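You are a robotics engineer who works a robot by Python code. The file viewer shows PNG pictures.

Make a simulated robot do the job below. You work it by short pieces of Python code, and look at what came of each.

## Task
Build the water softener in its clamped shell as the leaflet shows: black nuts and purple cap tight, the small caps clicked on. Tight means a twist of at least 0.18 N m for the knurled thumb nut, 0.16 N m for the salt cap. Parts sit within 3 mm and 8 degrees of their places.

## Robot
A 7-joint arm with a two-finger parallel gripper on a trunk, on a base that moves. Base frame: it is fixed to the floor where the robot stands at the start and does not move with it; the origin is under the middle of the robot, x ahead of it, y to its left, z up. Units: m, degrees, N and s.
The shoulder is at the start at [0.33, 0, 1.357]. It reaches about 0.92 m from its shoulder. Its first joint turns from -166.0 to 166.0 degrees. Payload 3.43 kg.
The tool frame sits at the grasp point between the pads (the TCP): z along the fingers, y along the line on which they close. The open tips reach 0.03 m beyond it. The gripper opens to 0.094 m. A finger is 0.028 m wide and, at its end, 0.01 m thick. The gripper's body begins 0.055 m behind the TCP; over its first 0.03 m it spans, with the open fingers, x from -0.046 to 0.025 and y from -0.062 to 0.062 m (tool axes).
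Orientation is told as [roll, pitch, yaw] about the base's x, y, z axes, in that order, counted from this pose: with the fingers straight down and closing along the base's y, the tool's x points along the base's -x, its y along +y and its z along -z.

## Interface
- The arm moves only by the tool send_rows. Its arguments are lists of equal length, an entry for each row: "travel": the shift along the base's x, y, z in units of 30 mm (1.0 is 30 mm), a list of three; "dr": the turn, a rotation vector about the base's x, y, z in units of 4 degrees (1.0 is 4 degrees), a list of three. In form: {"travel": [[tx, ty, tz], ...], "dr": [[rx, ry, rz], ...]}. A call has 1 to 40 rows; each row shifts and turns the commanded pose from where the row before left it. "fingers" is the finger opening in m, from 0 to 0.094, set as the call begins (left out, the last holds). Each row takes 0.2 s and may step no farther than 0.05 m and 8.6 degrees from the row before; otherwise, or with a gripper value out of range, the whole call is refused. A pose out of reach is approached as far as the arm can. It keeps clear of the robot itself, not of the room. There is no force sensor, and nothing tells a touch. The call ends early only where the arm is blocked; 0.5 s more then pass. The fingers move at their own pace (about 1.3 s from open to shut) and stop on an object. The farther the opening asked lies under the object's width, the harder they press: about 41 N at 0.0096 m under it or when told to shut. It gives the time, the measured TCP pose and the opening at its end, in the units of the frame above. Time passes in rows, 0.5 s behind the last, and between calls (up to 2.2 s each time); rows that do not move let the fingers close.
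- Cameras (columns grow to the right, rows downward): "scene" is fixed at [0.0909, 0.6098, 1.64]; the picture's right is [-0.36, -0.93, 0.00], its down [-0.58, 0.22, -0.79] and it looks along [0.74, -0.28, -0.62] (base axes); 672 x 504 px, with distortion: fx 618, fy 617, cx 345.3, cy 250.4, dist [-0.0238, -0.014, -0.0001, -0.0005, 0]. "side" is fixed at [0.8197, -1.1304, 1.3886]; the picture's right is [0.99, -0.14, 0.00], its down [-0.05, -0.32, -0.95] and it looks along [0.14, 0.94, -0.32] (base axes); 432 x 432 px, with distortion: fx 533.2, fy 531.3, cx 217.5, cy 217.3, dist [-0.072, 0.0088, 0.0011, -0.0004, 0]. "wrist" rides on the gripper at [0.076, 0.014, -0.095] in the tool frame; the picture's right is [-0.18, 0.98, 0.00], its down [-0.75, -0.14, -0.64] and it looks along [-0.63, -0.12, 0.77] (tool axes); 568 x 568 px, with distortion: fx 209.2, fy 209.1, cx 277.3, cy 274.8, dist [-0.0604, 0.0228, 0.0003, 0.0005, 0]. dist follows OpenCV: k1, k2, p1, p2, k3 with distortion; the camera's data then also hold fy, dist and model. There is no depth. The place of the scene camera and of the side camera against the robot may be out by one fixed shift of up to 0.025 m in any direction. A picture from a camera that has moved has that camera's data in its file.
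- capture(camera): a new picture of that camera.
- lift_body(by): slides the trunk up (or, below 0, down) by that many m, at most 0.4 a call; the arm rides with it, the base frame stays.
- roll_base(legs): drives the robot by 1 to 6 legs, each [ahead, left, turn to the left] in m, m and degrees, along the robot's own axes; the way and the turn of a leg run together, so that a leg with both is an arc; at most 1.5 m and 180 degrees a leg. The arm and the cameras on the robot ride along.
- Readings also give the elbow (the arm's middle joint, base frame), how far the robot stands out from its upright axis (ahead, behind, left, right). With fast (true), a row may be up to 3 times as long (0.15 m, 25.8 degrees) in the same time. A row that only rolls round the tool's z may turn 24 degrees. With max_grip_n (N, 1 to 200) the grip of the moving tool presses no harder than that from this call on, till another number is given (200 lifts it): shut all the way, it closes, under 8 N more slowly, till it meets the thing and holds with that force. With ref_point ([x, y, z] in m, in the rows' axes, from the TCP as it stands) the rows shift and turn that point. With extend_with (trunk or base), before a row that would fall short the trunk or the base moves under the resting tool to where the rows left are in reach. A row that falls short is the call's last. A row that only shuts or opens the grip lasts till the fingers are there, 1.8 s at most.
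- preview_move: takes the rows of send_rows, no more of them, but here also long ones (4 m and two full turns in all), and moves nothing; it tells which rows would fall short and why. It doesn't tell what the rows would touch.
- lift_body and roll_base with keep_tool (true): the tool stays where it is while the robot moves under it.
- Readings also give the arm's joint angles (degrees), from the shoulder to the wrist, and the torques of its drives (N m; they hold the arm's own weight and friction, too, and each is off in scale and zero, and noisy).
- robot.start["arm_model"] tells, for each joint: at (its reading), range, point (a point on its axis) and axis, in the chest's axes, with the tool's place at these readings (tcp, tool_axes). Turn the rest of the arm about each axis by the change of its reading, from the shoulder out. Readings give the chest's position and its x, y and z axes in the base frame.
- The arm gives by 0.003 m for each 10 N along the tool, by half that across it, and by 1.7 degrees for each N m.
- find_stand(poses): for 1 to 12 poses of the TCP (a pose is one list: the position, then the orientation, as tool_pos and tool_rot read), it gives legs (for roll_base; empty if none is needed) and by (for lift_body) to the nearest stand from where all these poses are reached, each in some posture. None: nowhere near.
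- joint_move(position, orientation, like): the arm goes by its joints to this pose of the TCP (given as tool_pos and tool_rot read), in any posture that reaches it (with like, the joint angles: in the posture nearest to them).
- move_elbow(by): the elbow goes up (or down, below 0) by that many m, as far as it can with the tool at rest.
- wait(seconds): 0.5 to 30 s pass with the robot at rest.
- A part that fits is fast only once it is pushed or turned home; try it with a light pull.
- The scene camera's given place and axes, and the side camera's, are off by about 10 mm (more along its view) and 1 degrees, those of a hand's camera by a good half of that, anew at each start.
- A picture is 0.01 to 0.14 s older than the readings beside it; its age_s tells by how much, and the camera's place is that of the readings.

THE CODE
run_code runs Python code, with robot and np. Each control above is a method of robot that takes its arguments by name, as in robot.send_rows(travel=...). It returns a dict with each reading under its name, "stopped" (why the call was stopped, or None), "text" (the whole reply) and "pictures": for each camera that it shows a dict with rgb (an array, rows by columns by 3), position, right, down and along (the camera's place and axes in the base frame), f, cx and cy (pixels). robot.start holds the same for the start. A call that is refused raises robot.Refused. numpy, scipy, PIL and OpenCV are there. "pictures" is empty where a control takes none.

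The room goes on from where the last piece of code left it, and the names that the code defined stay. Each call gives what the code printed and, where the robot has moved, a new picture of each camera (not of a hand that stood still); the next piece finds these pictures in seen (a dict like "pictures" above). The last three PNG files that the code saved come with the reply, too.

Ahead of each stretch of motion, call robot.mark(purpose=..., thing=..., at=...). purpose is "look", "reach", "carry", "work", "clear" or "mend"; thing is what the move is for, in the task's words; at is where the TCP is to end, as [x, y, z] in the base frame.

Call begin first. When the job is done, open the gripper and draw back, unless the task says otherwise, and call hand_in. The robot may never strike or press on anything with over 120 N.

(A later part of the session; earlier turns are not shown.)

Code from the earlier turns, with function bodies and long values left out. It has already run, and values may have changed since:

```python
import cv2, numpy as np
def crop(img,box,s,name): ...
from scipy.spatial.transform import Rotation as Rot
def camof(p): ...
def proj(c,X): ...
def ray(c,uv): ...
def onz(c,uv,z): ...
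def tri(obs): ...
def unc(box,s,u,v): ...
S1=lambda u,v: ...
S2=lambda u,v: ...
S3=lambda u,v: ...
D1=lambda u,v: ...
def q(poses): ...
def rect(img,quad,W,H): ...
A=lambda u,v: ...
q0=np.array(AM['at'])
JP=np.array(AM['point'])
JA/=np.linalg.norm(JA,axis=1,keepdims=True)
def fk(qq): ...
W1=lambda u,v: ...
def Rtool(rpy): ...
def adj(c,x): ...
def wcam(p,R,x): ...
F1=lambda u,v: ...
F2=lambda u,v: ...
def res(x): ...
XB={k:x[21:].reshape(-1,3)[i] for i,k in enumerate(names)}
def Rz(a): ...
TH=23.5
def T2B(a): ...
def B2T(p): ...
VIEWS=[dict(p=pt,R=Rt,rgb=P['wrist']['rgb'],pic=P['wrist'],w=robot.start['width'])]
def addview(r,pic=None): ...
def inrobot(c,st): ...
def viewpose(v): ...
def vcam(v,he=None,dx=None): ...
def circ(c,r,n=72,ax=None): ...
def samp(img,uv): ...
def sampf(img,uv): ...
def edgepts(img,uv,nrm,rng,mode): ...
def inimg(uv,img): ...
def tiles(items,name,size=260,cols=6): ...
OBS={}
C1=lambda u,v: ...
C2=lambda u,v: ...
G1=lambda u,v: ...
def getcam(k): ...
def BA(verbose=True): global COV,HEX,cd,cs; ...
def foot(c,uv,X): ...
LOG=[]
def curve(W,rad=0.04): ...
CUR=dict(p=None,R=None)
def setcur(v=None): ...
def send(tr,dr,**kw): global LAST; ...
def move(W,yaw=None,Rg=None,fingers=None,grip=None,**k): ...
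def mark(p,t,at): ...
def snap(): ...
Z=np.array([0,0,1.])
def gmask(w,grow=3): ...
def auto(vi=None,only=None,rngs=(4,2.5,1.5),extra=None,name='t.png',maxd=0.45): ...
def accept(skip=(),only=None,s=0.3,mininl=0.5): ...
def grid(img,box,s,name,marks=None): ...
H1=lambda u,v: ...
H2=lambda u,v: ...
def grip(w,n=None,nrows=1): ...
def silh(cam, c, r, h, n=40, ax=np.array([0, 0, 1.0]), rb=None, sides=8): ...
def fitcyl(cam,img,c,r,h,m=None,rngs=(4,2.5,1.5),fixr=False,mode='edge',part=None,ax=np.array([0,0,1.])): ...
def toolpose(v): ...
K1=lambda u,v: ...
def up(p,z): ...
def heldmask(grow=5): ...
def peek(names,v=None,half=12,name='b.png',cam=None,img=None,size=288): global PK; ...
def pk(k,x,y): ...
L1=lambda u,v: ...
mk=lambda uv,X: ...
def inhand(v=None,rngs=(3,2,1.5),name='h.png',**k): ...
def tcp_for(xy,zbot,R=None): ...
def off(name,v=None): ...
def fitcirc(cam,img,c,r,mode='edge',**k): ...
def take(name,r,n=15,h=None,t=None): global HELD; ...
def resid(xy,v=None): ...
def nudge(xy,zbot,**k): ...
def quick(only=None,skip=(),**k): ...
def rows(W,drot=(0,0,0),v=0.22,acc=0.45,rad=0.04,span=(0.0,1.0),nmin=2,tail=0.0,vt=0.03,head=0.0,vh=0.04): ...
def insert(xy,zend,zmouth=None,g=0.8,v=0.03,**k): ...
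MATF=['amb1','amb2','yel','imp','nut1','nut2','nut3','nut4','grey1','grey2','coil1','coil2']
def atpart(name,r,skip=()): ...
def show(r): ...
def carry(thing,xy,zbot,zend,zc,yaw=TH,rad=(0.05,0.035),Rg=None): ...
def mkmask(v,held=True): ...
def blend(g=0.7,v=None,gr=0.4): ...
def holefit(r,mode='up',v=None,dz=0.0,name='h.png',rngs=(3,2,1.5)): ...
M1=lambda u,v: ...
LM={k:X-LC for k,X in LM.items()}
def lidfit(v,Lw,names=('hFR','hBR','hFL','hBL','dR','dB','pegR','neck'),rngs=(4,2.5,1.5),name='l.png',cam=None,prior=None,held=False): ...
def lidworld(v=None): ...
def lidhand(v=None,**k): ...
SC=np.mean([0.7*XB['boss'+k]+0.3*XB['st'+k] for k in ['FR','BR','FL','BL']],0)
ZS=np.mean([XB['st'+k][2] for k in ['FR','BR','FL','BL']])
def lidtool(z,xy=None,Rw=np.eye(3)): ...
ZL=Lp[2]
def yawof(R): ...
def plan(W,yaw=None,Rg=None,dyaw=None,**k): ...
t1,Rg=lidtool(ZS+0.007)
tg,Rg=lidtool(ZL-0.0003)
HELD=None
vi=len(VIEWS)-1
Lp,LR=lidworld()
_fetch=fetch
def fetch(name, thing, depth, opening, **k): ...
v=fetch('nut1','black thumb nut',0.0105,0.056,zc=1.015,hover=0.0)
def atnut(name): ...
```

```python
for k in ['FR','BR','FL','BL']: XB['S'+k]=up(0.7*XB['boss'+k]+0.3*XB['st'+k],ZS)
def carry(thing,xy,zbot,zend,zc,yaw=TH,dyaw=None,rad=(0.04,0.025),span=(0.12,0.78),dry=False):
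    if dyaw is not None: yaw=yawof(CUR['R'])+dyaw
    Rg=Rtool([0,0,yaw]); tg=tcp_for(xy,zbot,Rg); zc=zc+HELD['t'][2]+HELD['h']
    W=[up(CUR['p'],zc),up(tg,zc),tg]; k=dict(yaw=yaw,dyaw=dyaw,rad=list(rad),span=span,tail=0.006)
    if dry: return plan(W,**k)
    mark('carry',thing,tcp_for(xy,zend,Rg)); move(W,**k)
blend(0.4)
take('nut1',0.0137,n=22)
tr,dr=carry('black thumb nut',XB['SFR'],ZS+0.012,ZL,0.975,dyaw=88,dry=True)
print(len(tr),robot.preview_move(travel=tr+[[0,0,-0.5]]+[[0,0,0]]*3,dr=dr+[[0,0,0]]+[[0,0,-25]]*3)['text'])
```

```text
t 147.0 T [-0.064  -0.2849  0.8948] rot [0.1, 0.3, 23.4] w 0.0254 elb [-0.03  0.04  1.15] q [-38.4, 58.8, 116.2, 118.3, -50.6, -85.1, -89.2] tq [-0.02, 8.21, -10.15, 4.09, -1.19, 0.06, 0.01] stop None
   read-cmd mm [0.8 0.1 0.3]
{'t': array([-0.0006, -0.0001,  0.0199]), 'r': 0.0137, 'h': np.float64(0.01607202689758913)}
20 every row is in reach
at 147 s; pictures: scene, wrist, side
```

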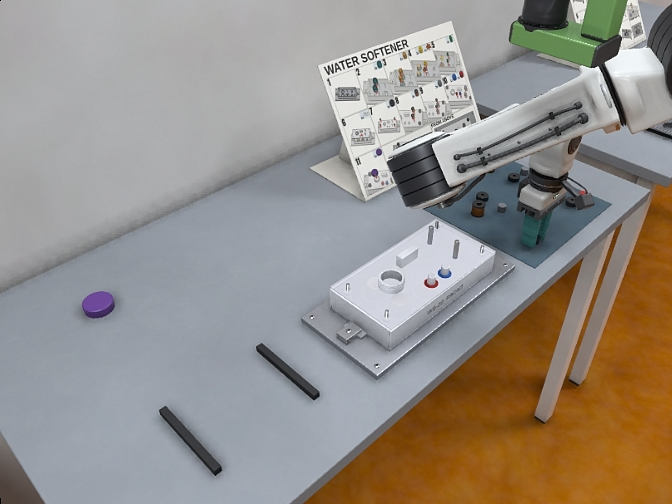

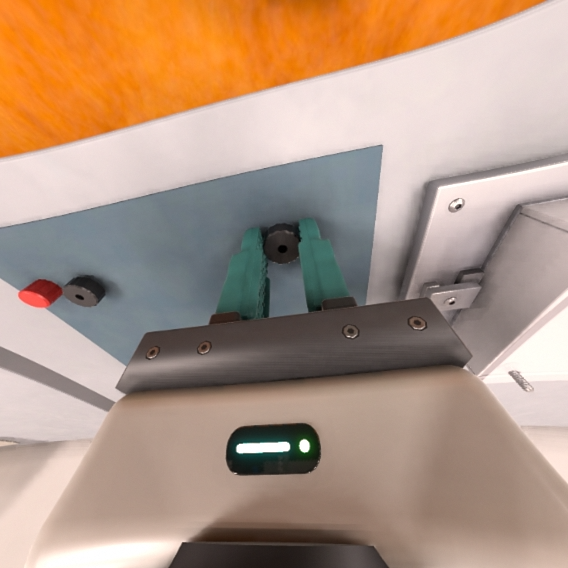

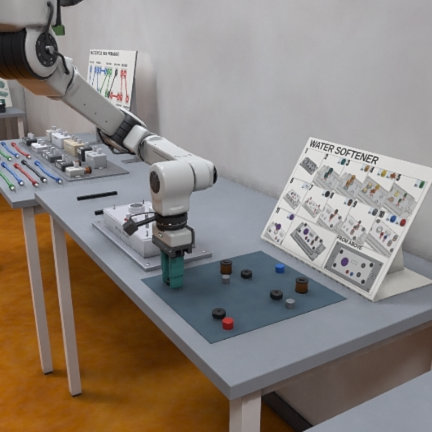

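```python
carry('black thumb nut',XB['SFR'],ZS+0.03,ZL,0.978,dyaw=88,rad=(0.05,0.014))
v=snap(); t=holefit(0.0031)
peek(['SFR','scFR','scBR','clR','stBR'],half=22)
```

```text
t 151.4 T [-0.0491 -0.1214  0.997 ] rot [-0.4, 0.0, 111.3] w 0.0254 elb [-0.19  0.18  1.16] q [-77.0, 60.4, 106.6, 134.7, -57.3, -99.7, -147.2] tq [-0.15, 7.61, -10.11, 3.24, -1.09, 0.12, -0.02] stop None
   read-cmd mm [-1.4  0.4 -0.6]
view 42 cam-cmd mm [-0.9  1.7  0.8] rot [ -0.32  -0.16 111.47]
top in hand [ 0.11  0.08 19.92] r 3.17 inl 1.00
at 151 s; pictures: scene, wrist, side, h.png, b.png
```

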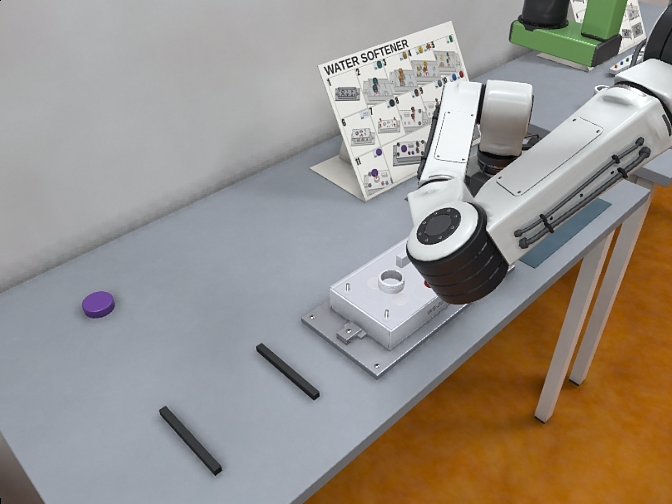

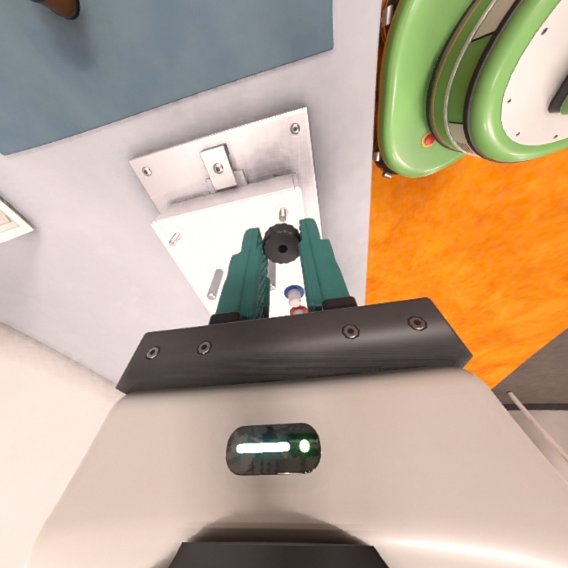

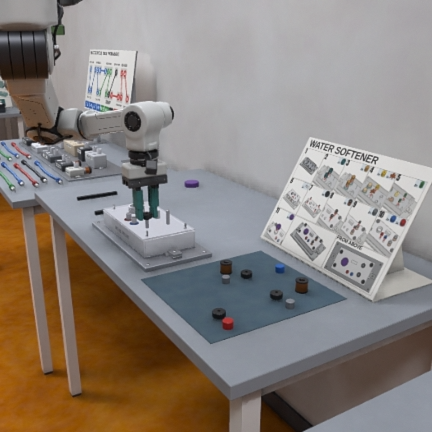

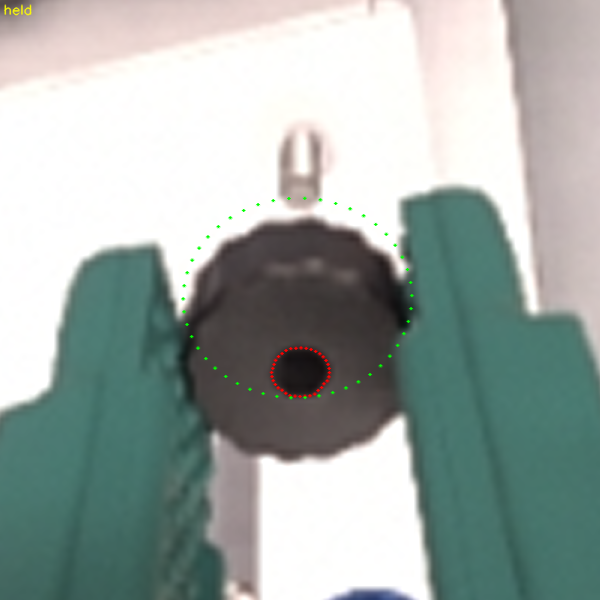

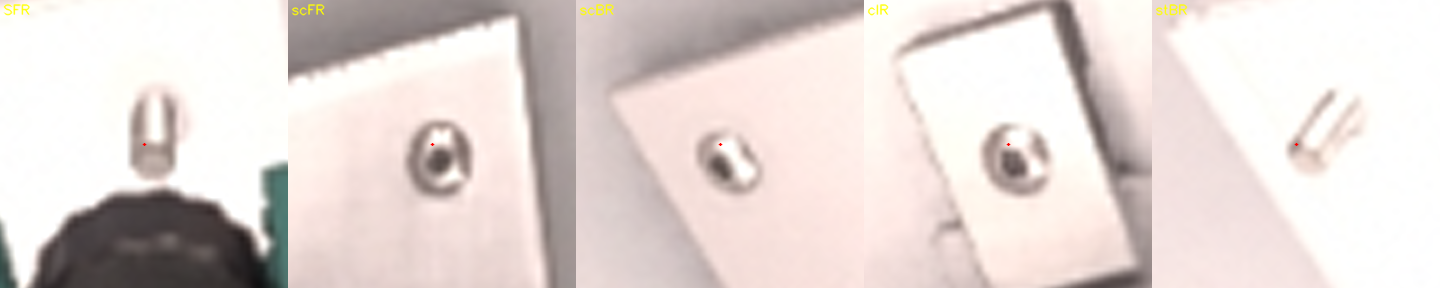

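```python
vi=len(VIEWS)-1; VBASE=vi
OBS[(vi,'stFR')]=(pk('SFR',153,162),0.3)
for k,a in dict(scFR=(439,160),scBR=(725,164),clR=(1014,161),stBR=(1307,158)).items(): OBS[(vi,k)]=(pk(k,*a),0.4)
BA(1)
def studs():
    global ZS
    ZS=np.mean([XB['st'+k][2] for k in ['FR','BR','FL','BL']])
    for k in ['FR','BR','FL','BL']: XB['S'+k]=up(0.6*XB['boss'+k]+0.4*XB['st'+k],ZS)
studs(); t=holefit(0.0031,name=None); HELD['t'][:2]=t[:2]
off('SFR'); print('direct',np.round(resid(onz(vcam(v),OBS[(vi,'stFR')][0],ZS)[0])@Rz(TH)*1000,2)); print(B2T(XB['SFR']),B2T(XB['stFR']))
peek(['matD','plFR','SFR'],half=12)
grid(v['rgb'],(350,0,568,220),4,'a.png')
for z in (0.1,0.2,0.3,0.4): print(z,B2T(onz(vcam(v),[[378,100],[390,170]],z)))
```

```text
HE [-0.6494 -3.816  -0.7112 -0.5208 -9.016   8.7   ] sd [0.3628 0.2707 0.5718 0.8488 1.3238 0.8063]
scene 67 med 0.22 [] 
side 48 med 0.28 [] 
40 5 med 0.14 [] [-0.6  0.1 -0.7  0.8 -0.5 -0.6]
41 2 med 0.11 [] [ 0.6 -0.6 -0.1 -0.1 -0.1  1.4]
42 5 med 0.16 [] [ 0.8 -0.9 -0.6 -1.1  0.4 -1.2]
top in hand [ 0.22  0.16 19.92] r 3.20 inl 1.00
part bottom - SFR mm [ 0.63 -0.29 29.09]
direct [ 0.7  -0.44 29.09]
[-0.0484 -0.1215  0.9327] [-0.0484 -0.1215  0.9329]
0.1 [[-0.4265 -0.1171  0.1   ]
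 [-0.4944  0.1482  0.1   ]]
0.2 [[-0.3899 -0.1251  0.2   ]
 [-0.451   0.1134  0.2   ]]
0.3 [[-0.3533 -0.1332  0.3   ]
 [-0.4076  0.0787  0.3   ]]
0.4 [[-0.3167 -0.1412  0.4   ]
 [-0.3641  0.0439  0.4   ]]
at 151 s; pictures: b.png, a.png
```

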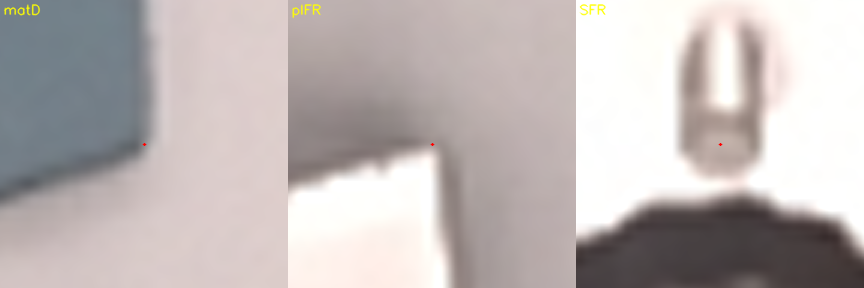

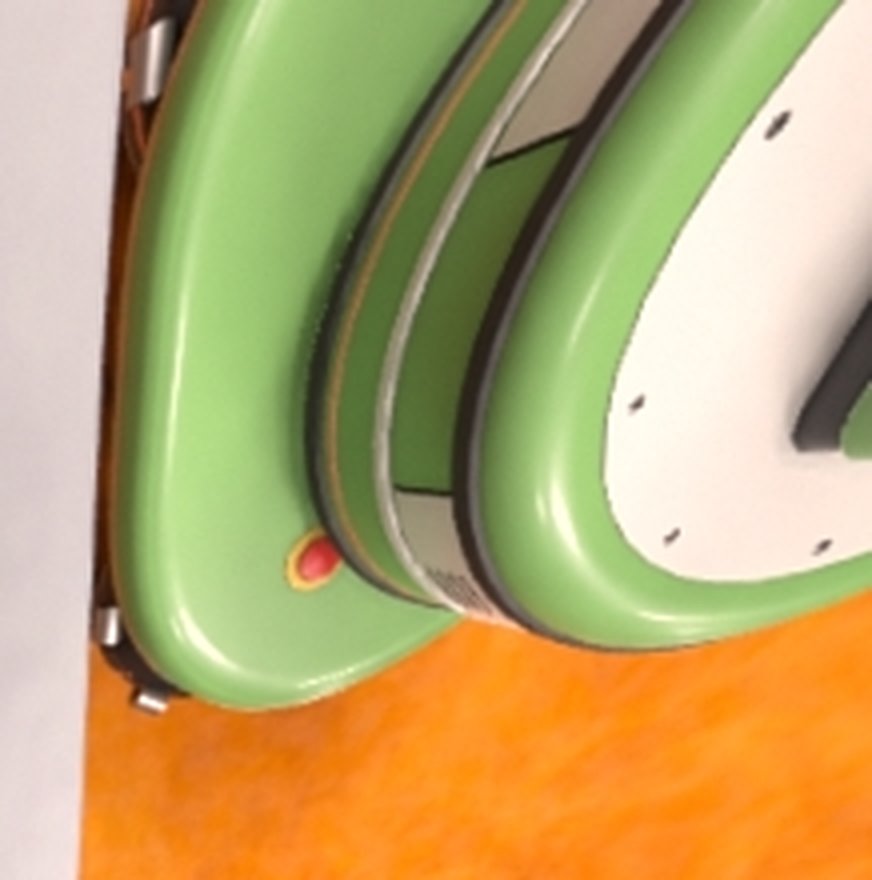

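```python
def jac(r):
    q=np.array(r['joint angles']); Rc=np.array(r['chest axes']).T; p,R,_=fk(q); J=np.zeros((6,7))
    for i in range(7):
        d=q.copy(); d[i]+=0.01; p2,R2,_=fk(d); J[:3,i]=Rc@(p2-p)/np.radians(0.01); J[3:,i]=Rc@Rot.from_matrix(R2@R.T).as_rotvec()/np.radians(0.01)
    return J
SIGT=np.array([0.5,0.6,0.5,0.35,0.09,0.07,0.05])
def force(r,ref):
    J=jac(r); d=np.array(r['joint torques'])-np.array(ref['joint torques'])
    A=J[:3].T/SIGT[:,None]; F=np.linalg.lstsq(A[:6],(d/SIGT)[:6],rcond=None)[0]
    print('   hand pushes with N (a,l,z)',np.round(F@Rz(TH),1),' twist',round(r['joint torques'][6]+0.05,2)); return F
OBS[(vi,'matD')]=(pk('matD',148,150),0.4); OBS[(vi,'plFR')]=(pk('plFR',435,147),0.5); BA(0); studs()
blend(0.7,gr=0.7); REF=LAST
yw=yawof(CUR['R']); Rg=Rtool([0,0,yw])
mark('carry','black thumb nut',tcp_for(XB['SFR'],ZS-0.004,Rg))
move([tcp_for(XB['SFR'],ZS+0.012,Rg),tcp_for(XB['SFR'],ZS-0.004,Rg)],Rg=Rg,v=0.06,acc=0.15,rad=0.004,tail=0.008,vt=0.015,span=(0,0.4))
force(LAST,REF); v=snap(); holefit(0.0031); peek(['scFR','scBR','clR','stBR','matD'],half=12)
```

```text
t 153.2 T [-0.0483 -0.1215  0.9629] rot [0.0, 0.2, 111.3] w 0.0254 elb [-0.2   0.18  1.16] q [-78.4, 59.7, 111.5, 131.6, -53.9, -95.4, -145.2] tq [0.0, 7.14, -9.91, 3.88, -1.08, -0.03, -0.11] stop None
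   read-cmd mm [ 0.1 -0.3 -1.8]
   hand pushes with N (a,l,z) [-0.5  0.4  0.5]  twist -0.06
view 43 cam-cmd mm [-0.7  2.2  0. ] rot [ -0.05   0.36 111.37]
top in hand [ 0.22  0.12 19.92] r 3.19 inl 1.00
at 153 s; pictures: scene, wrist, side, h.png, b.png
```

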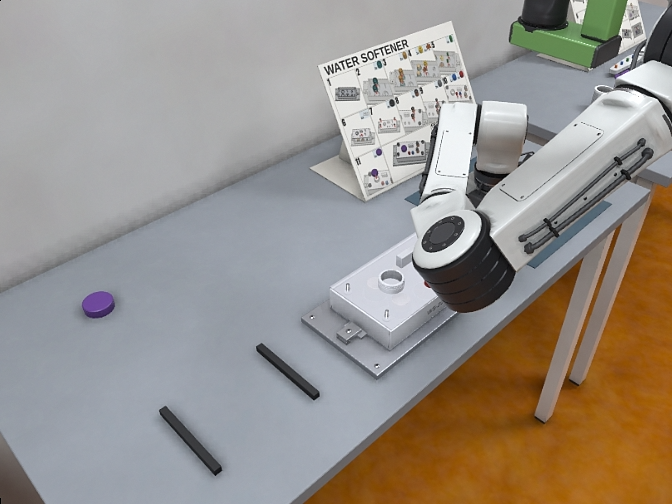

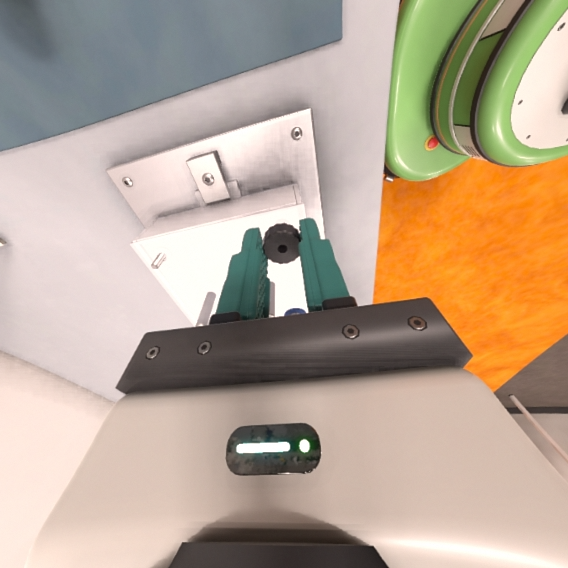

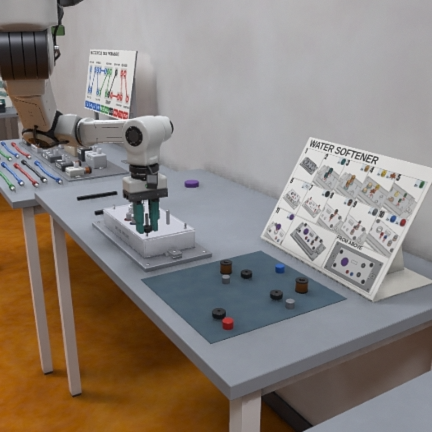

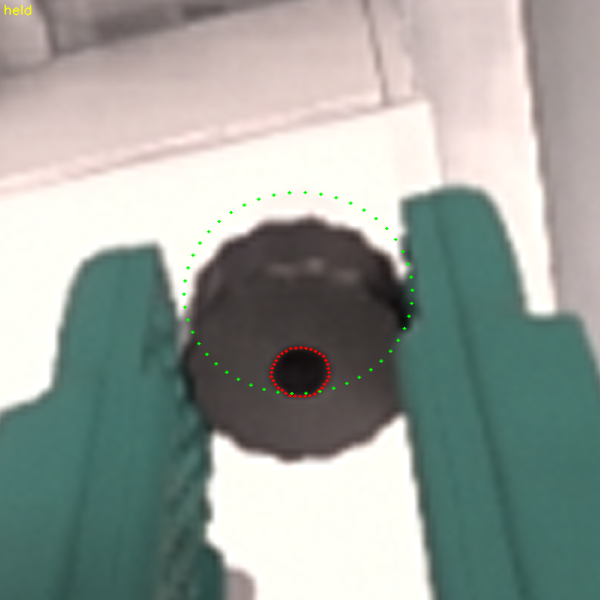

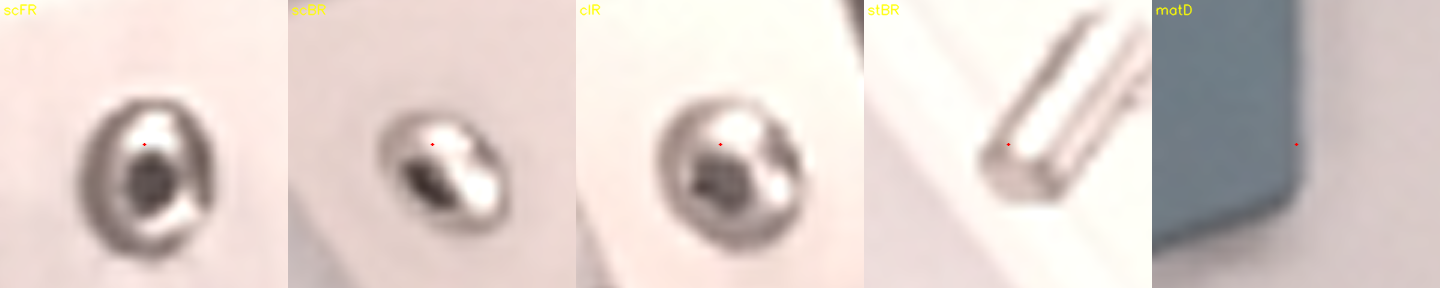

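```python
vi=len(VIEWS)-1
for k,a in dict(scFR=(151,183),scBR=(436,180),clR=(725,180),stBR=(1020,178),matD=(1298,200)).items(): OBS[(vi,k)]=(pk(k,*a),0.4)
BA(0); studs(); print(v['dx']*1000); off('SFR'); print('true-cmd',(toolpose(v)[0]-CUR['p'])@Rz(TH)*1000)
move([CUR['p']-Z*0.0055],v=0.015,acc=0.05)
force(LAST,REF); v=snap(); holefit(0.0031); peek(['scFR','scBR','clR','stBR','matD'],half=12)
```

```text
[ 0.4858 -1.3328 -0.8    -1.2506  0.6956 -0.1016]
part bottom - SFR mm [ 0.38  0.34 -5.18]
true-cmd [ 0.1607  0.8473 -0.7989]
t 154.7 T [-0.0487 -0.1221  0.961 ] rot [0.0, 0.1, 111.3] w 0.0253 elb [-0.2   0.17  1.16] q [-78.5, 59.5, 112.1, 131.2, -53.3, -95.1, -145.1] tq [0.4, 7.51, -8.87, 4.05, -0.78, 0.26, 0.01] stop None
   read-cmd mm [-0.  -1.   1.8]
   hand pushes with N (a,l,z) [ 0.5 -0.6 -2.2]  twist 0.06
view 44 cam-cmd mm [-1.5  0.7  2. ] rot [  0.03   0.09 111.45]
top in hand [-0.    0.32 19.92] r 3.22 inl 1.00
at 155 s; pictures: scene, wrist, side, h.png, b.png
```

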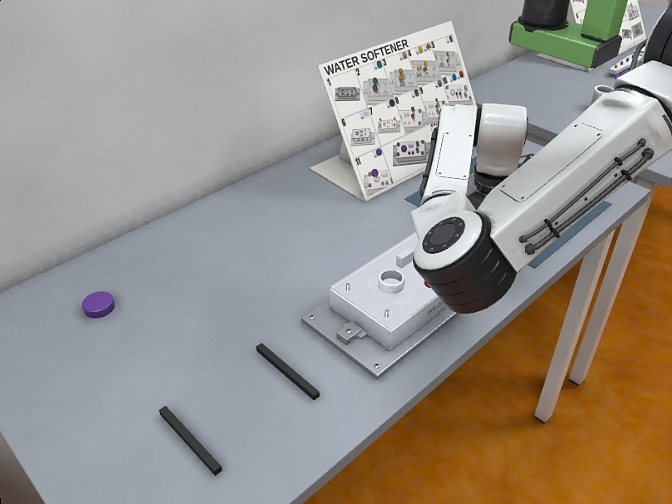

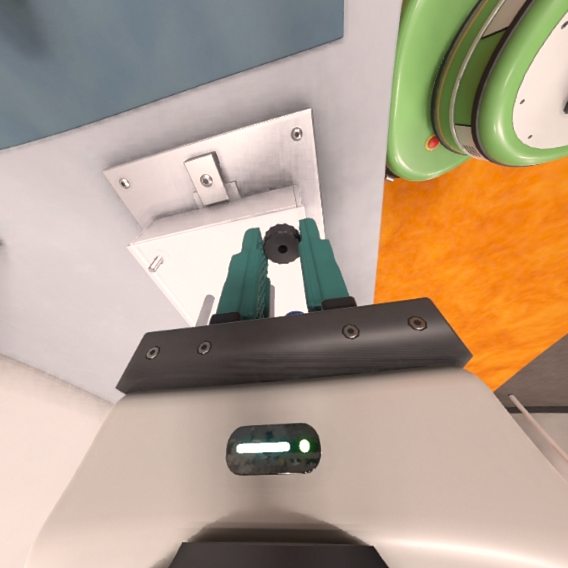

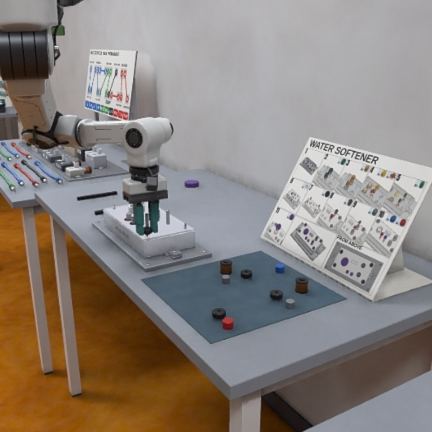

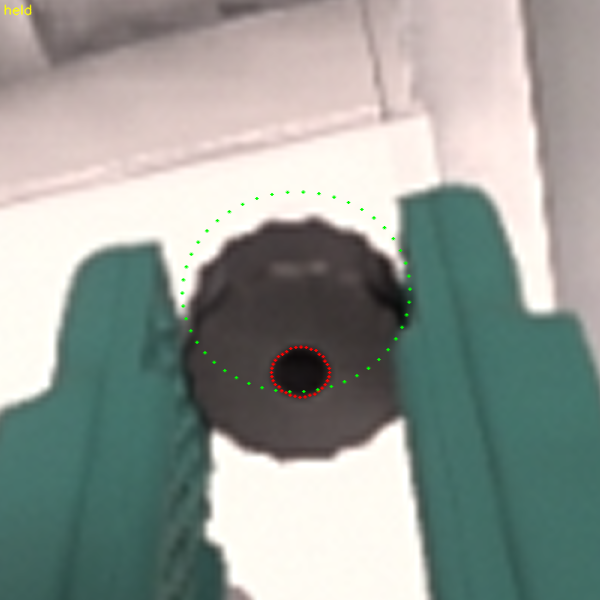

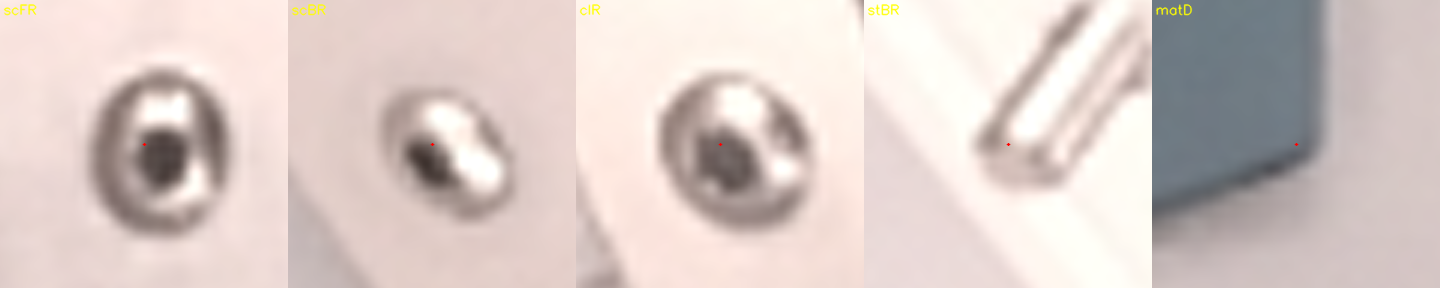

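```python
vi=len(VIEWS)-1
for k,a in dict(scFR=(162,157),scBR=(436,160),clR=(728,158),stBR=(1018,165),matD=(1320,153)).items(): OBS[(vi,k)]=(pk(k,*a),0.4)
BA(0); studs(); off('SFR'); print('true-cmd',(toolpose(v)[0]-CUR['p'])@Rz(TH)*1000)
def twist(deg,step=20,**kw):
    n=int(np.ceil(abs(deg)/step)); r=send([[0,0,0]]*n,[[0,0,-deg/n/4]]*n,**kw); force(r,REF)
    print('   yaw lag',round((r['tool_rot'][2]-yawof(CUR['R'])+180)%360-180,2),'zbot %.4f'%(r['tool_pos'][2]-HELD['t'][2]-HELD['h']) if HELD else ''); return r
mark('work','black thumb nut',CUR['p'])
twist(120); v=snap(); holefit(0.0031)
```

```text
part bottom - SFR mm [-0.09  0.31 -9.19]
true-cmd [-0.466   0.65    0.9547]
t 156.4 T [-0.0484 -0.1227  0.9606] rot [0.0, 0.1, -8.7] w 0.0252 elb [-0.08  0.17  1.31] q [-59.0, 85.3, 124.9, 129.8, -62.5, -67.4, -45.7] tq [0.24, 10.22, -9.6, 2.57, -0.95, 0.1, -0.06] stop None
   read-cmd mm [ 0.5 -1.4  1.4]
   hand pushes with N (a,l,z) [1.1 0.6 0.8]  twist -0.01
   yaw lag -0.16 zbot 0.9246
view 45 cam-cmd mm [-0.8 -0.1  0.7] rot [-0.04  0.15 -8.61]
top in hand [ 0.07  0.32 19.92] r 3.21 inl 0.99
at 156 s; pictures: scene, wrist, side, h.png
```

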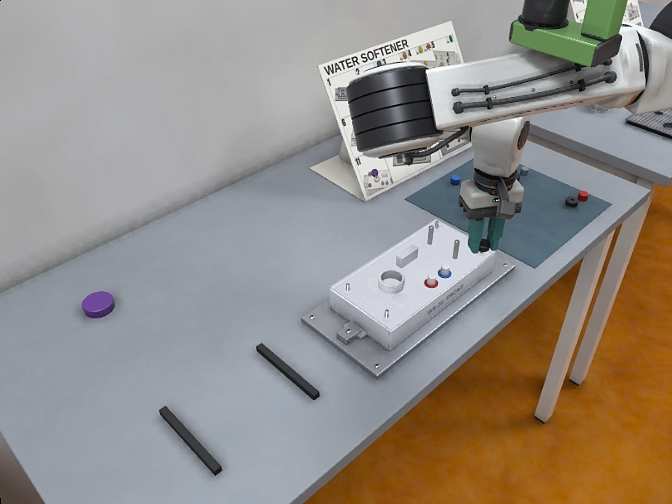

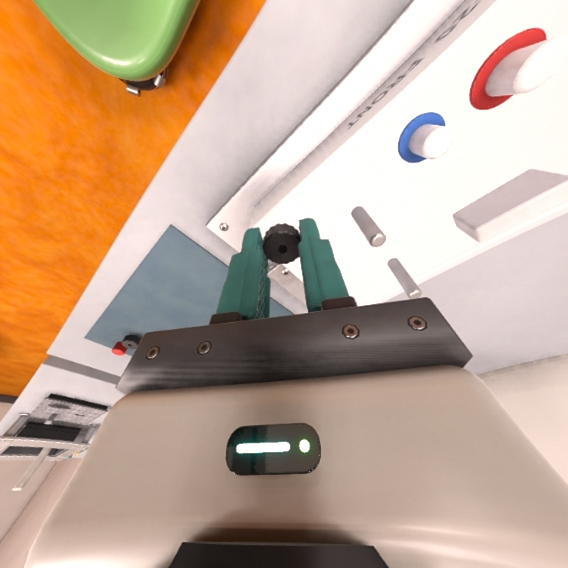

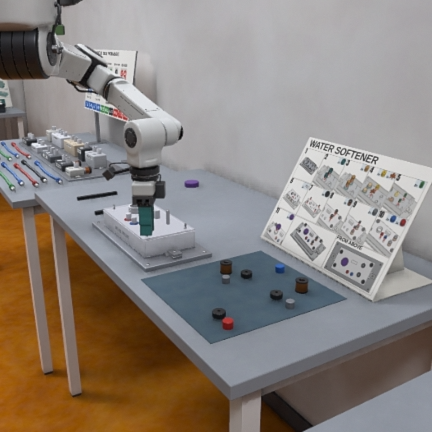

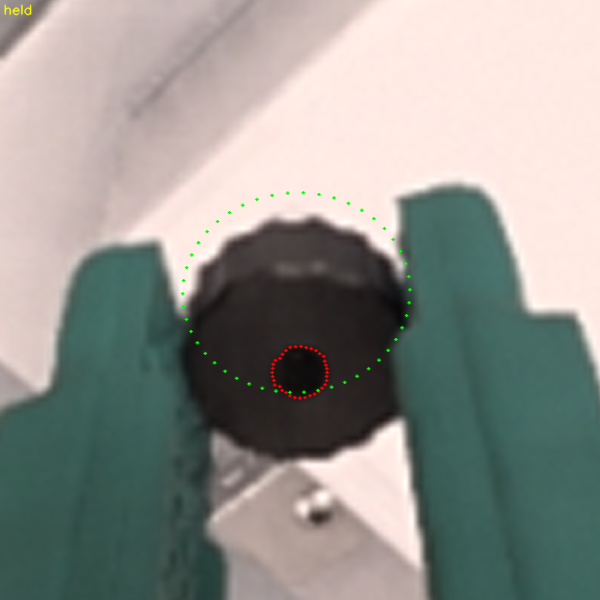

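```python
def frames(qq):
    R=np.eye(3); t=np.zeros(3); out=[]
    for i in range(7):
        o=R@JP[i]+t; a=R@JA[i]
        Ri=Rot.from_rotvec(JA[i]*np.radians(qq[i]-q0[i])).as_matrix(); t=R@(JP[i]-Ri@JP[i])+t; R=R@Ri
        out.append((o,a,R.copy()))
    return out
def regress(qq):
    F=frames(qq); Y=np.zeros((7,28+7)); g=np.array([0,0,9.81])
    for j in range(7):
        oj,_,Rj=F[j]
        for i in range(j+1):
            oi,ai,_=F[i]; Y[i,4*j]=ai@np.cross(oj-oi,g)
            for k in range(3): Y[i,4*j+1+k]=ai@np.cross(Rj[:,k],g)
    Y[:,28:]=np.eye(7); return Y
def gravfit(excl=()):
    global GP
    D=[L['r'] for i,L in enumerate(LOG) if i not in excl and not(0.042<L['r']['width']<0.045 and L['r']['clock']>118)]+[robot.start]
    Ys=np.array([regress(np.array(r['joint angles'])) for r in D]); T=np.array([r['joint torques'] for r in D]); GP=[]
    for i in range(7):
        A=Ys[:,i,:]; sc=np.r_[np.tile([3,.2,.2,.2],7),np.ones(7)]; w=np.ones(len(A))
        for it in range(6):
            x=np.linalg.solve((A*w[:,None]).T@A/SIGT[i]**2+np.diag(1/sc**2),(A*w[:,None]).T@T[:,i]/SIGT[i]**2); e=A@x-T[:,i]; w=1/(1+(e/SIGT[i]/2)**2)
        GP.append(x); print(i,'res %.3f'%(1.48*np.median(np.abs(e))),end='; ')
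    print()
gravfit(excl=[len(LOG)-1,len(LOG)-2])
def force(r,ref=None,quiet=False):
    J=jac(r); Y=regress(np.array(r['joint angles'])); d=np.array(r['joint torques'])-np.array([Y[i]@GP[i] for i in range(7)])
    A=J[:3].T/SIGT[:,None]; F=np.linalg.lstsq(A[:6],(d/SIGT)[:6],rcond=None)[0]
    if not quiet: print('   hand pushes with N (a,l,z)',np.round(F@Rz(TH),1),' twist',round(d[6],2))
    return F,d[6]
for L in LOG[-22:]:
    print(L['r']['clock'],'dz %.1f'%((L['r']['tool_pos'][2]-L['p'][2])*1000),end=' '); force(L['r'])
```

```text
0 res 0.483; 1 res 0.258; 2 res 0.379; 3 res 0.301; 4 res 0.075; 5 res 0.056; 6 res 0.046; 
110.9 dz 0.1    hand pushes with N (a,l,z) [ 0.1 -0.   2. ]  twist -0.03
115.6 dz 0.5    hand pushes with N (a,l,z) [ 0.3  0.2 -1. ]  twist 0.07
117.4 dz -0.1    hand pushes with N (a,l,z) [-0.5 -0.2  1.8]  twist -0.08
118.8 dz -0.3    hand pushes with N (a,l,z) [-0.  -0.4  2.1]  twist 0.06
120.0 dz -0.2    hand pushes with N (a,l,z) [-0.  -0.5  2. ]  twist 0.04
124.0 dz -0.2    hand pushes with N (a,l,z) [0.1 0.1 2.7]  twist 0.07
125.5 dz -0.7    hand pushes with N (a,l,z) [-0.1 -0.6  1.3]  twist 0.01
126.6 dz 2.2    hand pushes with N (a,l,z) [-0.4  0.4  3. ]  twist -0.02
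127.1 dz 3.1    hand pushes with N (a,l,z) [-1.  -0.2 -2.3]  twist -0.06
127.9 dz 1.8    hand pushes with N (a,l,z) [-0.2  1.2 -3.5]  twist -0.11
131.8 dz 16.2    hand pushes with N (a,l,z) [ -1.7  -1.2 -53. ]  twist 0.02
133.5 dz -0.9    hand pushes with N (a,l,z) [ 0.4 -0.3  2.4]  twist -0.01
137.3 dz 0.3    hand pushes with N (a,l,z) [ 0.1 -0.2  4.4]  twist 0.12
138.7 dz 0.4    hand pushes with N (a,l,z) [-0.4 -0.1  1.8]  twist 0.02
139.8 dz 1.1    hand pushes with N (a,l,z) [-0.   0.2  1.2]  twist -0.12
140.8 dz 1.2    hand pushes with N (a,l,z) [0.1 0.1 0.7]  twist -0.03
145.0 dz -0.4    hand pushes with N (a,l,z) [ 0.2 -0.2  0.5]  twist -0.01
147.0 dz 0.3    hand pushes with N (a,l,z) [-0.3 -0.2 -0.6]  twist 0.07
151.4 dz -0.6    hand pushes with N (a,l,z) [ 0.4 -0.3  0.1]  twist 0.02
153.2 dz -1.8    hand pushes with N (a,l,z) [-0.   0.2 -0.1]  twist -0.06
154.7 dz 1.8    hand pushes with N (a,l,z) [ 1.  -0.9 -2.8]  twist 0.06
156.4 dz 1.4    hand pushes with N (a,l,z) [ 0.4 -0.5 -1.3]  twist -0.01
at 156 s; pictures: none, as the robot has not moved
```

```python
def twist(deg,down=0.0,step=20,**kw):
    tr=[];dr=[]
    if down: tr.append([0,0,-down/0.03]); dr.append([0,0,-8/4]); deg-=8
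    n=int(np.ceil(abs(deg)/step)); r=send(tr+[[0,0,0]]*n,dr+[[0,0,-deg/n/4]]*n,**kw); F,T=force(r)
    print('   yaw lag',round((r['tool_rot'][2]-yawof(CUR['R'])+180)%360-180,2),'zbot %.4f'%(r['tool_pos'][2]-HELD['t'][2]-HELD['h']) if HELD else ''); return F,T
F,T=twist(100,down=0.0012); v=snap(); holefit(0.0031,name='a.png')
if T<0.12: F,T=twist(90,down=0.0005 if F[2]>-4 else 0); v=snap(); holefit(0.0031)
```

```text
t 158.0 T [-0.0482 -0.1216  0.9598] rot [-0.1, -0.2, -108.7] w 0.0252 elb [-0.08  0.18  1.31] q [-59.2, 85.2, 124.8, 129.8, -62.6, -67.5, 54.3] tq [0.08, 10.78, -9.04, 1.61, -0.27, -0.01, -0.03] stop None
   read-cmd mm [ 0.2 -0.3  1.8]
   hand pushes with N (a,l,z) [ 2.   0.5 -5.4]  twist 0.02
   yaw lag -0.16 zbot 0.9238
view 46 cam-cmd mm [-3.   0.7  1.8] rot [  -0.26   -0.17 -108.45]
top in hand [-0.    0.24 19.92] r 3.17 inl 1.00
t 159.5 T [-0.0486 -0.1212  0.9588] rot [0.4, 0.0, 161.1] w 0.0252 elb [-0.08  0.18  1.3 ] q [-60.0, 84.2, 124.7, 129.5, -62.1, -67.9, 145.5] tq [0.28, 10.7, -11.03, 1.66, 0.31, 0.24, -0.08] stop None
   read-cmd mm [-0.3 -0.1  0.8]
   hand pushes with N (a,l,z) [ 5.2 -0.1 -3.8]  twist -0.02
   yaw lag -0.36 zbot 0.9228
view 47 cam-cmd mm [-0.9  1.4  1.4] rot [  0.42   0.07 161.27]
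top in hand [-0.01  0.31 19.92] r 3.15 inl 1.00
at 159 s; pictures: scene, wrist, side, a.png, h.png
```

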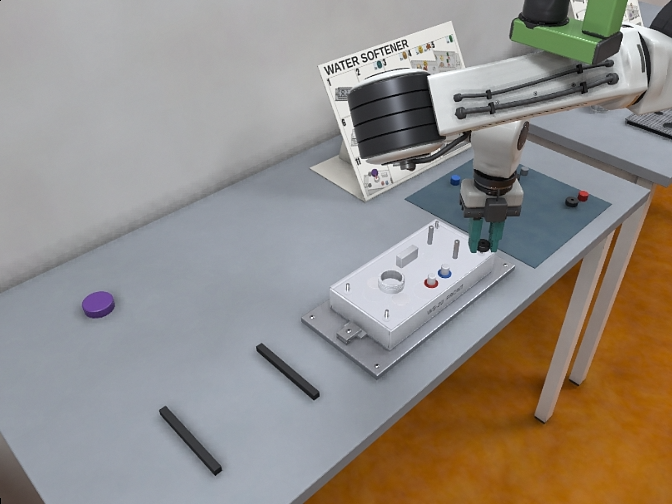

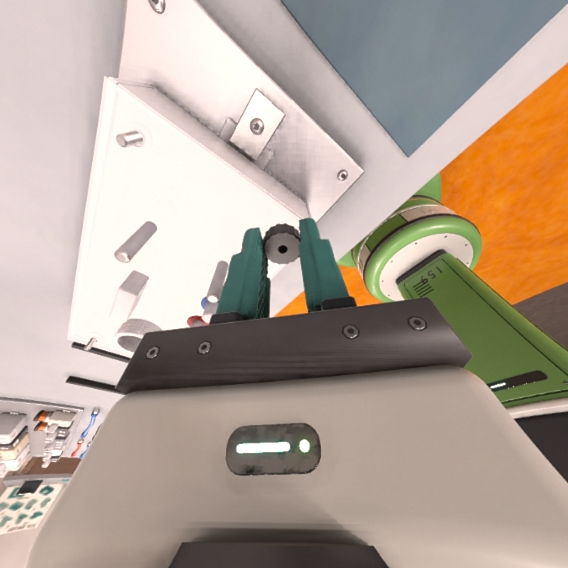

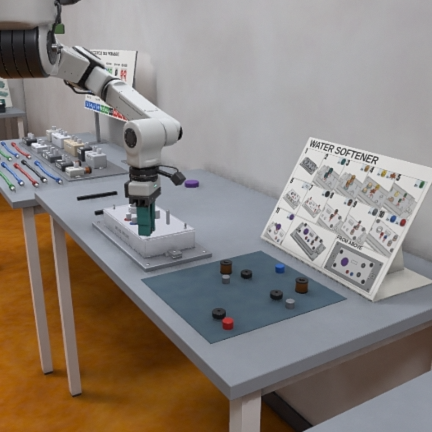

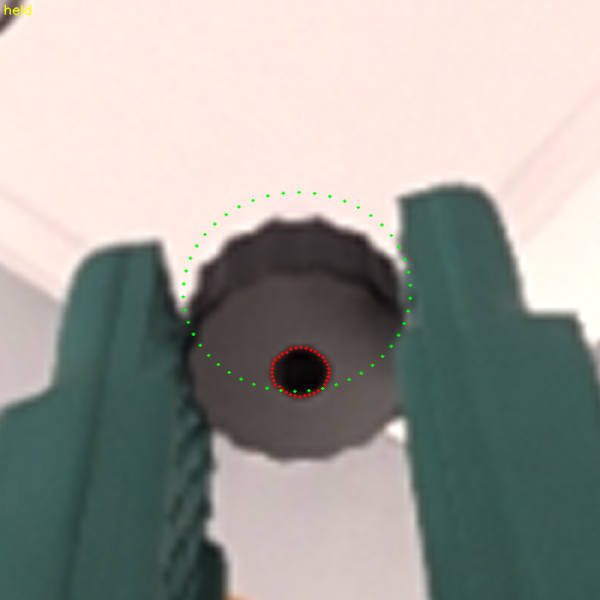

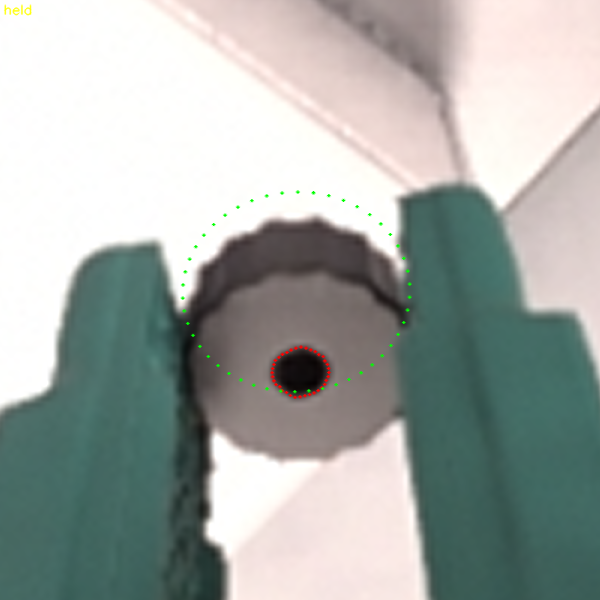

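```python
peek(['scFR','scBR','clR','stBR','matD','plFR','stBL'],half=12)
peek(['scFR','clR','matD','plFR'],v=VIEWS[45],half=12,name='a.png'); PK45=dict(PK)
peek(['scFR','scBR','clR','stBR','matD','plFR','stBL'],half=12)
```

```text
at 159 s; pictures: a.png, b.png
```

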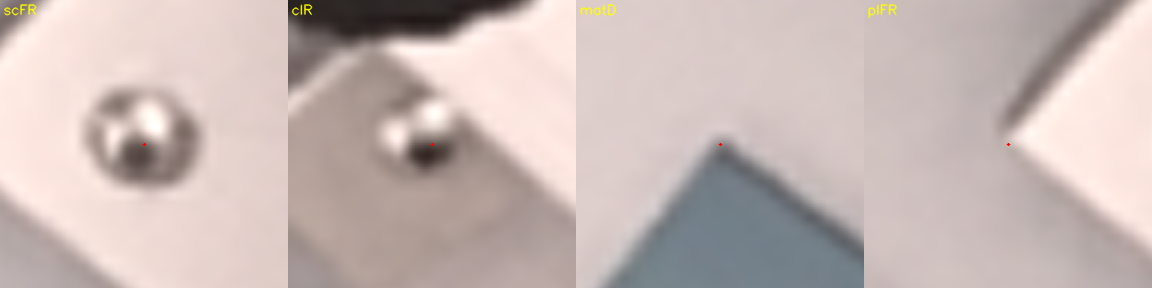

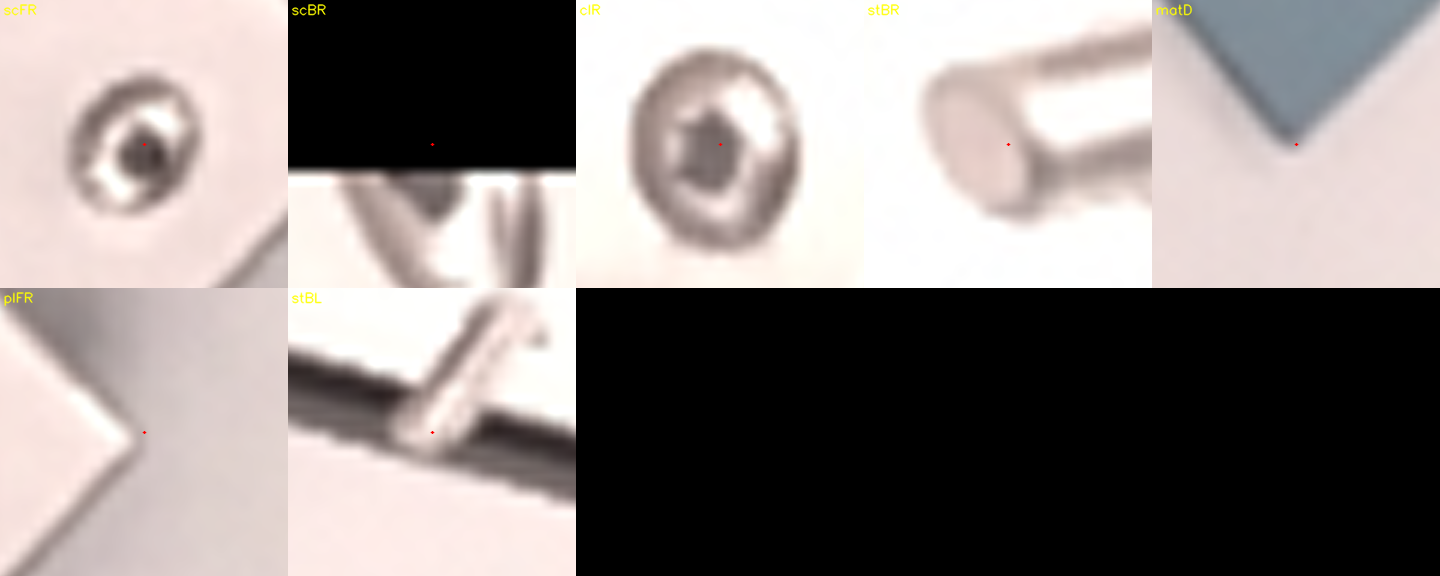

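```python
for k,a in dict(scFR=(143,154),clR=(708,150),stBR=(975,143),matD=(1290,152),plFR=(137,441),stBL=(424,440)).items(): OBS[(47,k)]=(pk(k,*a),0.4)
PK=PK45
for k,a in dict(scFR=(139,152),clR=(424,149),matD=(721,134),plFR=(1004,139)).items(): OBS[(45,k)]=(pk(k,*a),0.4)
BA(2); studs()
Lp,LR=lidworld(VIEWS[40]); LW=(Lp.copy(),LR.copy()); ZL=Lp[2]; print('ZL',ZL,'ZS',ZS)
for vi in (43,44,45,47):
    t=holefit(0.0031,v=VIEWS[vi],name=None); HELD['t'][:2]=t[:2]; off('SFR',VIEWS[vi]); print('   gap mm',(toolpose(VIEWS[vi])[0][2]-HELD['t'][2]-HELD['h']-ZL)*1000)
print('true-cmd',(toolpose(v)[0]-CUR['p'])@Rz(TH)*1000)
```

```text
HE [-0.2196 -3.5312 -1.3151 -0.4781 -8.7621  8.588 ] sd [0.2908 0.2327 0.507  0.8059 1.2514 0.7906]
scene 67 med 0.24 [] 
side 48 med 0.27 [] 
41 2 med 0.10 [] [ 0.5 -0.5 -0.1 -0.2 -0.2  1.3]
42 7 med 0.10 [] [ 0.4 -0.4 -0.3 -0.3  0.2 -0.9]
43 5 med 0.17 [] [ 0.3 -1.2 -0.6 -0.9  0.7 -0.7]
44 5 med 0.19 [] [ 0.9 -0.2 -1.   0.8  0.1 -0.7]
47 6 med 0.18 [] [-0.2 -0.6 -0.8  0.4 -0.5  0.3]
45 4 med 0.37 [] [ 0.   0.3  0.  -0.6  0.3  1.3]
ZL 0.9203448349253296 ZS 0.9334104836435755
top in hand [ 0.31  0.33 19.92] r 3.20 inl 1.00
part bottom - SFR mm [ 0.3   0.34 -5.24]
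   gap mm 7.822434522357646
top in hand [ 0.03  0.41 19.92] r 3.22 inl 1.00
part bottom - SFR mm [-0.22  0.46 -9.17]
   gap mm 3.9000337769211635
top in hand [ 0.05  0.41 19.92] r 3.21 inl 0.99
part bottom - SFR mm [-0.02  0.7  -9.45]
   gap mm 3.6112936914810545
top in hand [-0.03  0.41 19.92] r 3.14 inl 1.00
part bottom - SFR mm [ -0.54   0.56 -10.83]
   gap mm 2.229004279871938
true-cmd [-0.6823  1.2375  0.5356]
at 159 s; pictures: none, as the robot has not moved
```

```python
def rewind(deg,shift=(0,0,0),opening=0.036,n=22):
    grip(opening)
    k=int(np.ceil((deg-8)/23.5))
    send([(Rz(TH)@np.array(shift)/0.03).tolist()]+[[0,0,0]]*k,[[0,0,2]]+[[0,0,(deg-8)/k/4]]*k)
    r=grip(0.0,n); force(r)
mark('work','black thumb nut',CUR['p'])
rewind(305,shift=(-0.0007,0.0002,0.0005)); v=snap(); holefit(0.0031,name='a.png')
F,T=twist(100,down=0.001)
if T<0.12: F,T=twist(70,down=0.0005)
if T<0.12: F,T=twist(60,down=0.0004)
v=snap(); holefit(0.0031)
```

```text
t 160.4 T [-0.0469 -0.1208  0.9587] rot [0.0, 0.0, 161.2] w 0.0357 elb [-0.08  0.18  1.3 ] q [-59.9, 84.1, 124.7, 129.5, -61.8, -68.2, 144.9] tq [-0.15, 10.51, -9.93, 3.16, -0.96, -0.02, -0.06] stop None
   read-cmd mm [1.1 0.9 0.7]
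t 163.7 T [-0.0487 -0.1214  0.9599] rot [0.0, -0.1, 106.6] w 0.0357 elb [-0.22  0.16  1.13] q [-81.8, 54.4, 110.6, 131.2, -50.5, -99.9, -135.9] tq [1.33, 7.24, -9.83, 4.65, -1.27, 0.02, -0.13] stop None
   read-cmd mm [ 0.4 -0.3  1.4]
t 164.8 T [-0.0487 -0.1214  0.9583] rot [0.1, 0.0, 106.5] w 0.0261 elb [-0.22  0.16  1.13] q [-81.8, 54.3, 110.7, 131.3, -50.4, -100.0, -135.9] tq [0.31, 7.24, -10.11, 4.4, -1.12, -0.01, -0.05] stop None
   read-cmd mm [ 0.4 -0.2 -0.2]
   hand pushes with N (a,l,z) [0.6 0.4 2.3]  twist 0.0
view 48 cam-cmd mm [ 1.2  1.7 -0. ] rot [  0.15  -0.1  106.7 ]
top in hand [-0.5   0.37 19.92] r 3.20 inl 1.00
t 166.5 T [-0.0485 -0.1217  0.9578] rot [0.1, -0.2, 6.4] w 0.0261 elb [-0.11  0.19  1.26] q [-65.9, 76.9, 120.1, 130.1, -59.7, -76.8, -54.6] tq [-0.47, 9.73, -7.28, 3.45, -1.31, -0.73, -0.06] stop None
   read-cmd mm [ 0.7 -0.5  0.3]
   hand pushes with N (a,l,z) [-3.7  2.5 -4.1]  twist -0.01
   yaw lag -0.06 zbot 0.9218
t 167.8 T [-0.0497 -0.1221  0.9577] rot [0.1, -0.3, -63.6] w 0.0261 elb [-0.08  0.17  1.31] q [-58.7, 85.9, 125.5, 130.0, -62.0, -66.2, 8.4] tq [-0.24, 11.01, -8.07, 2.44, -0.96, -0.41, -0.04] stop None
   read-cmd mm [-0.2 -1.3  0.7]
   hand pushes with N (a,l,z) [-1.1  1.9 -2.7]  twist 0.02
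   yaw lag -0.06 zbot 0.9217
t 169.0 T [-0.0499 -0.1218  0.9575] rot [0.3, -0.3, -123.7] w 0.0261 elb [-0.08  0.18  1.3 ] q [-59.6, 85.1, 124.8, 129.9, -62.4, -67.2, 69.7] tq [-1.24, 10.46, -8.54, 2.13, -0.29, -0.73, 0.01] stop None
   read-cmd mm [-0.5 -1.1  0.9]
   hand pushes with N (a,l,z) [ 0.5  3.7 -4.7]  twist 0.07
   yaw lag -0.16 zbot 0.9215
view 49 cam-cmd mm [-0.3  0.5  0.3] rot [   0.33   -0.27 -123.55]
top in hand [-0.77  0.31 19.92] r 3.17 inl 0.93
at 169 s; pictures: scene, wrist, side, a.png, h.png
```

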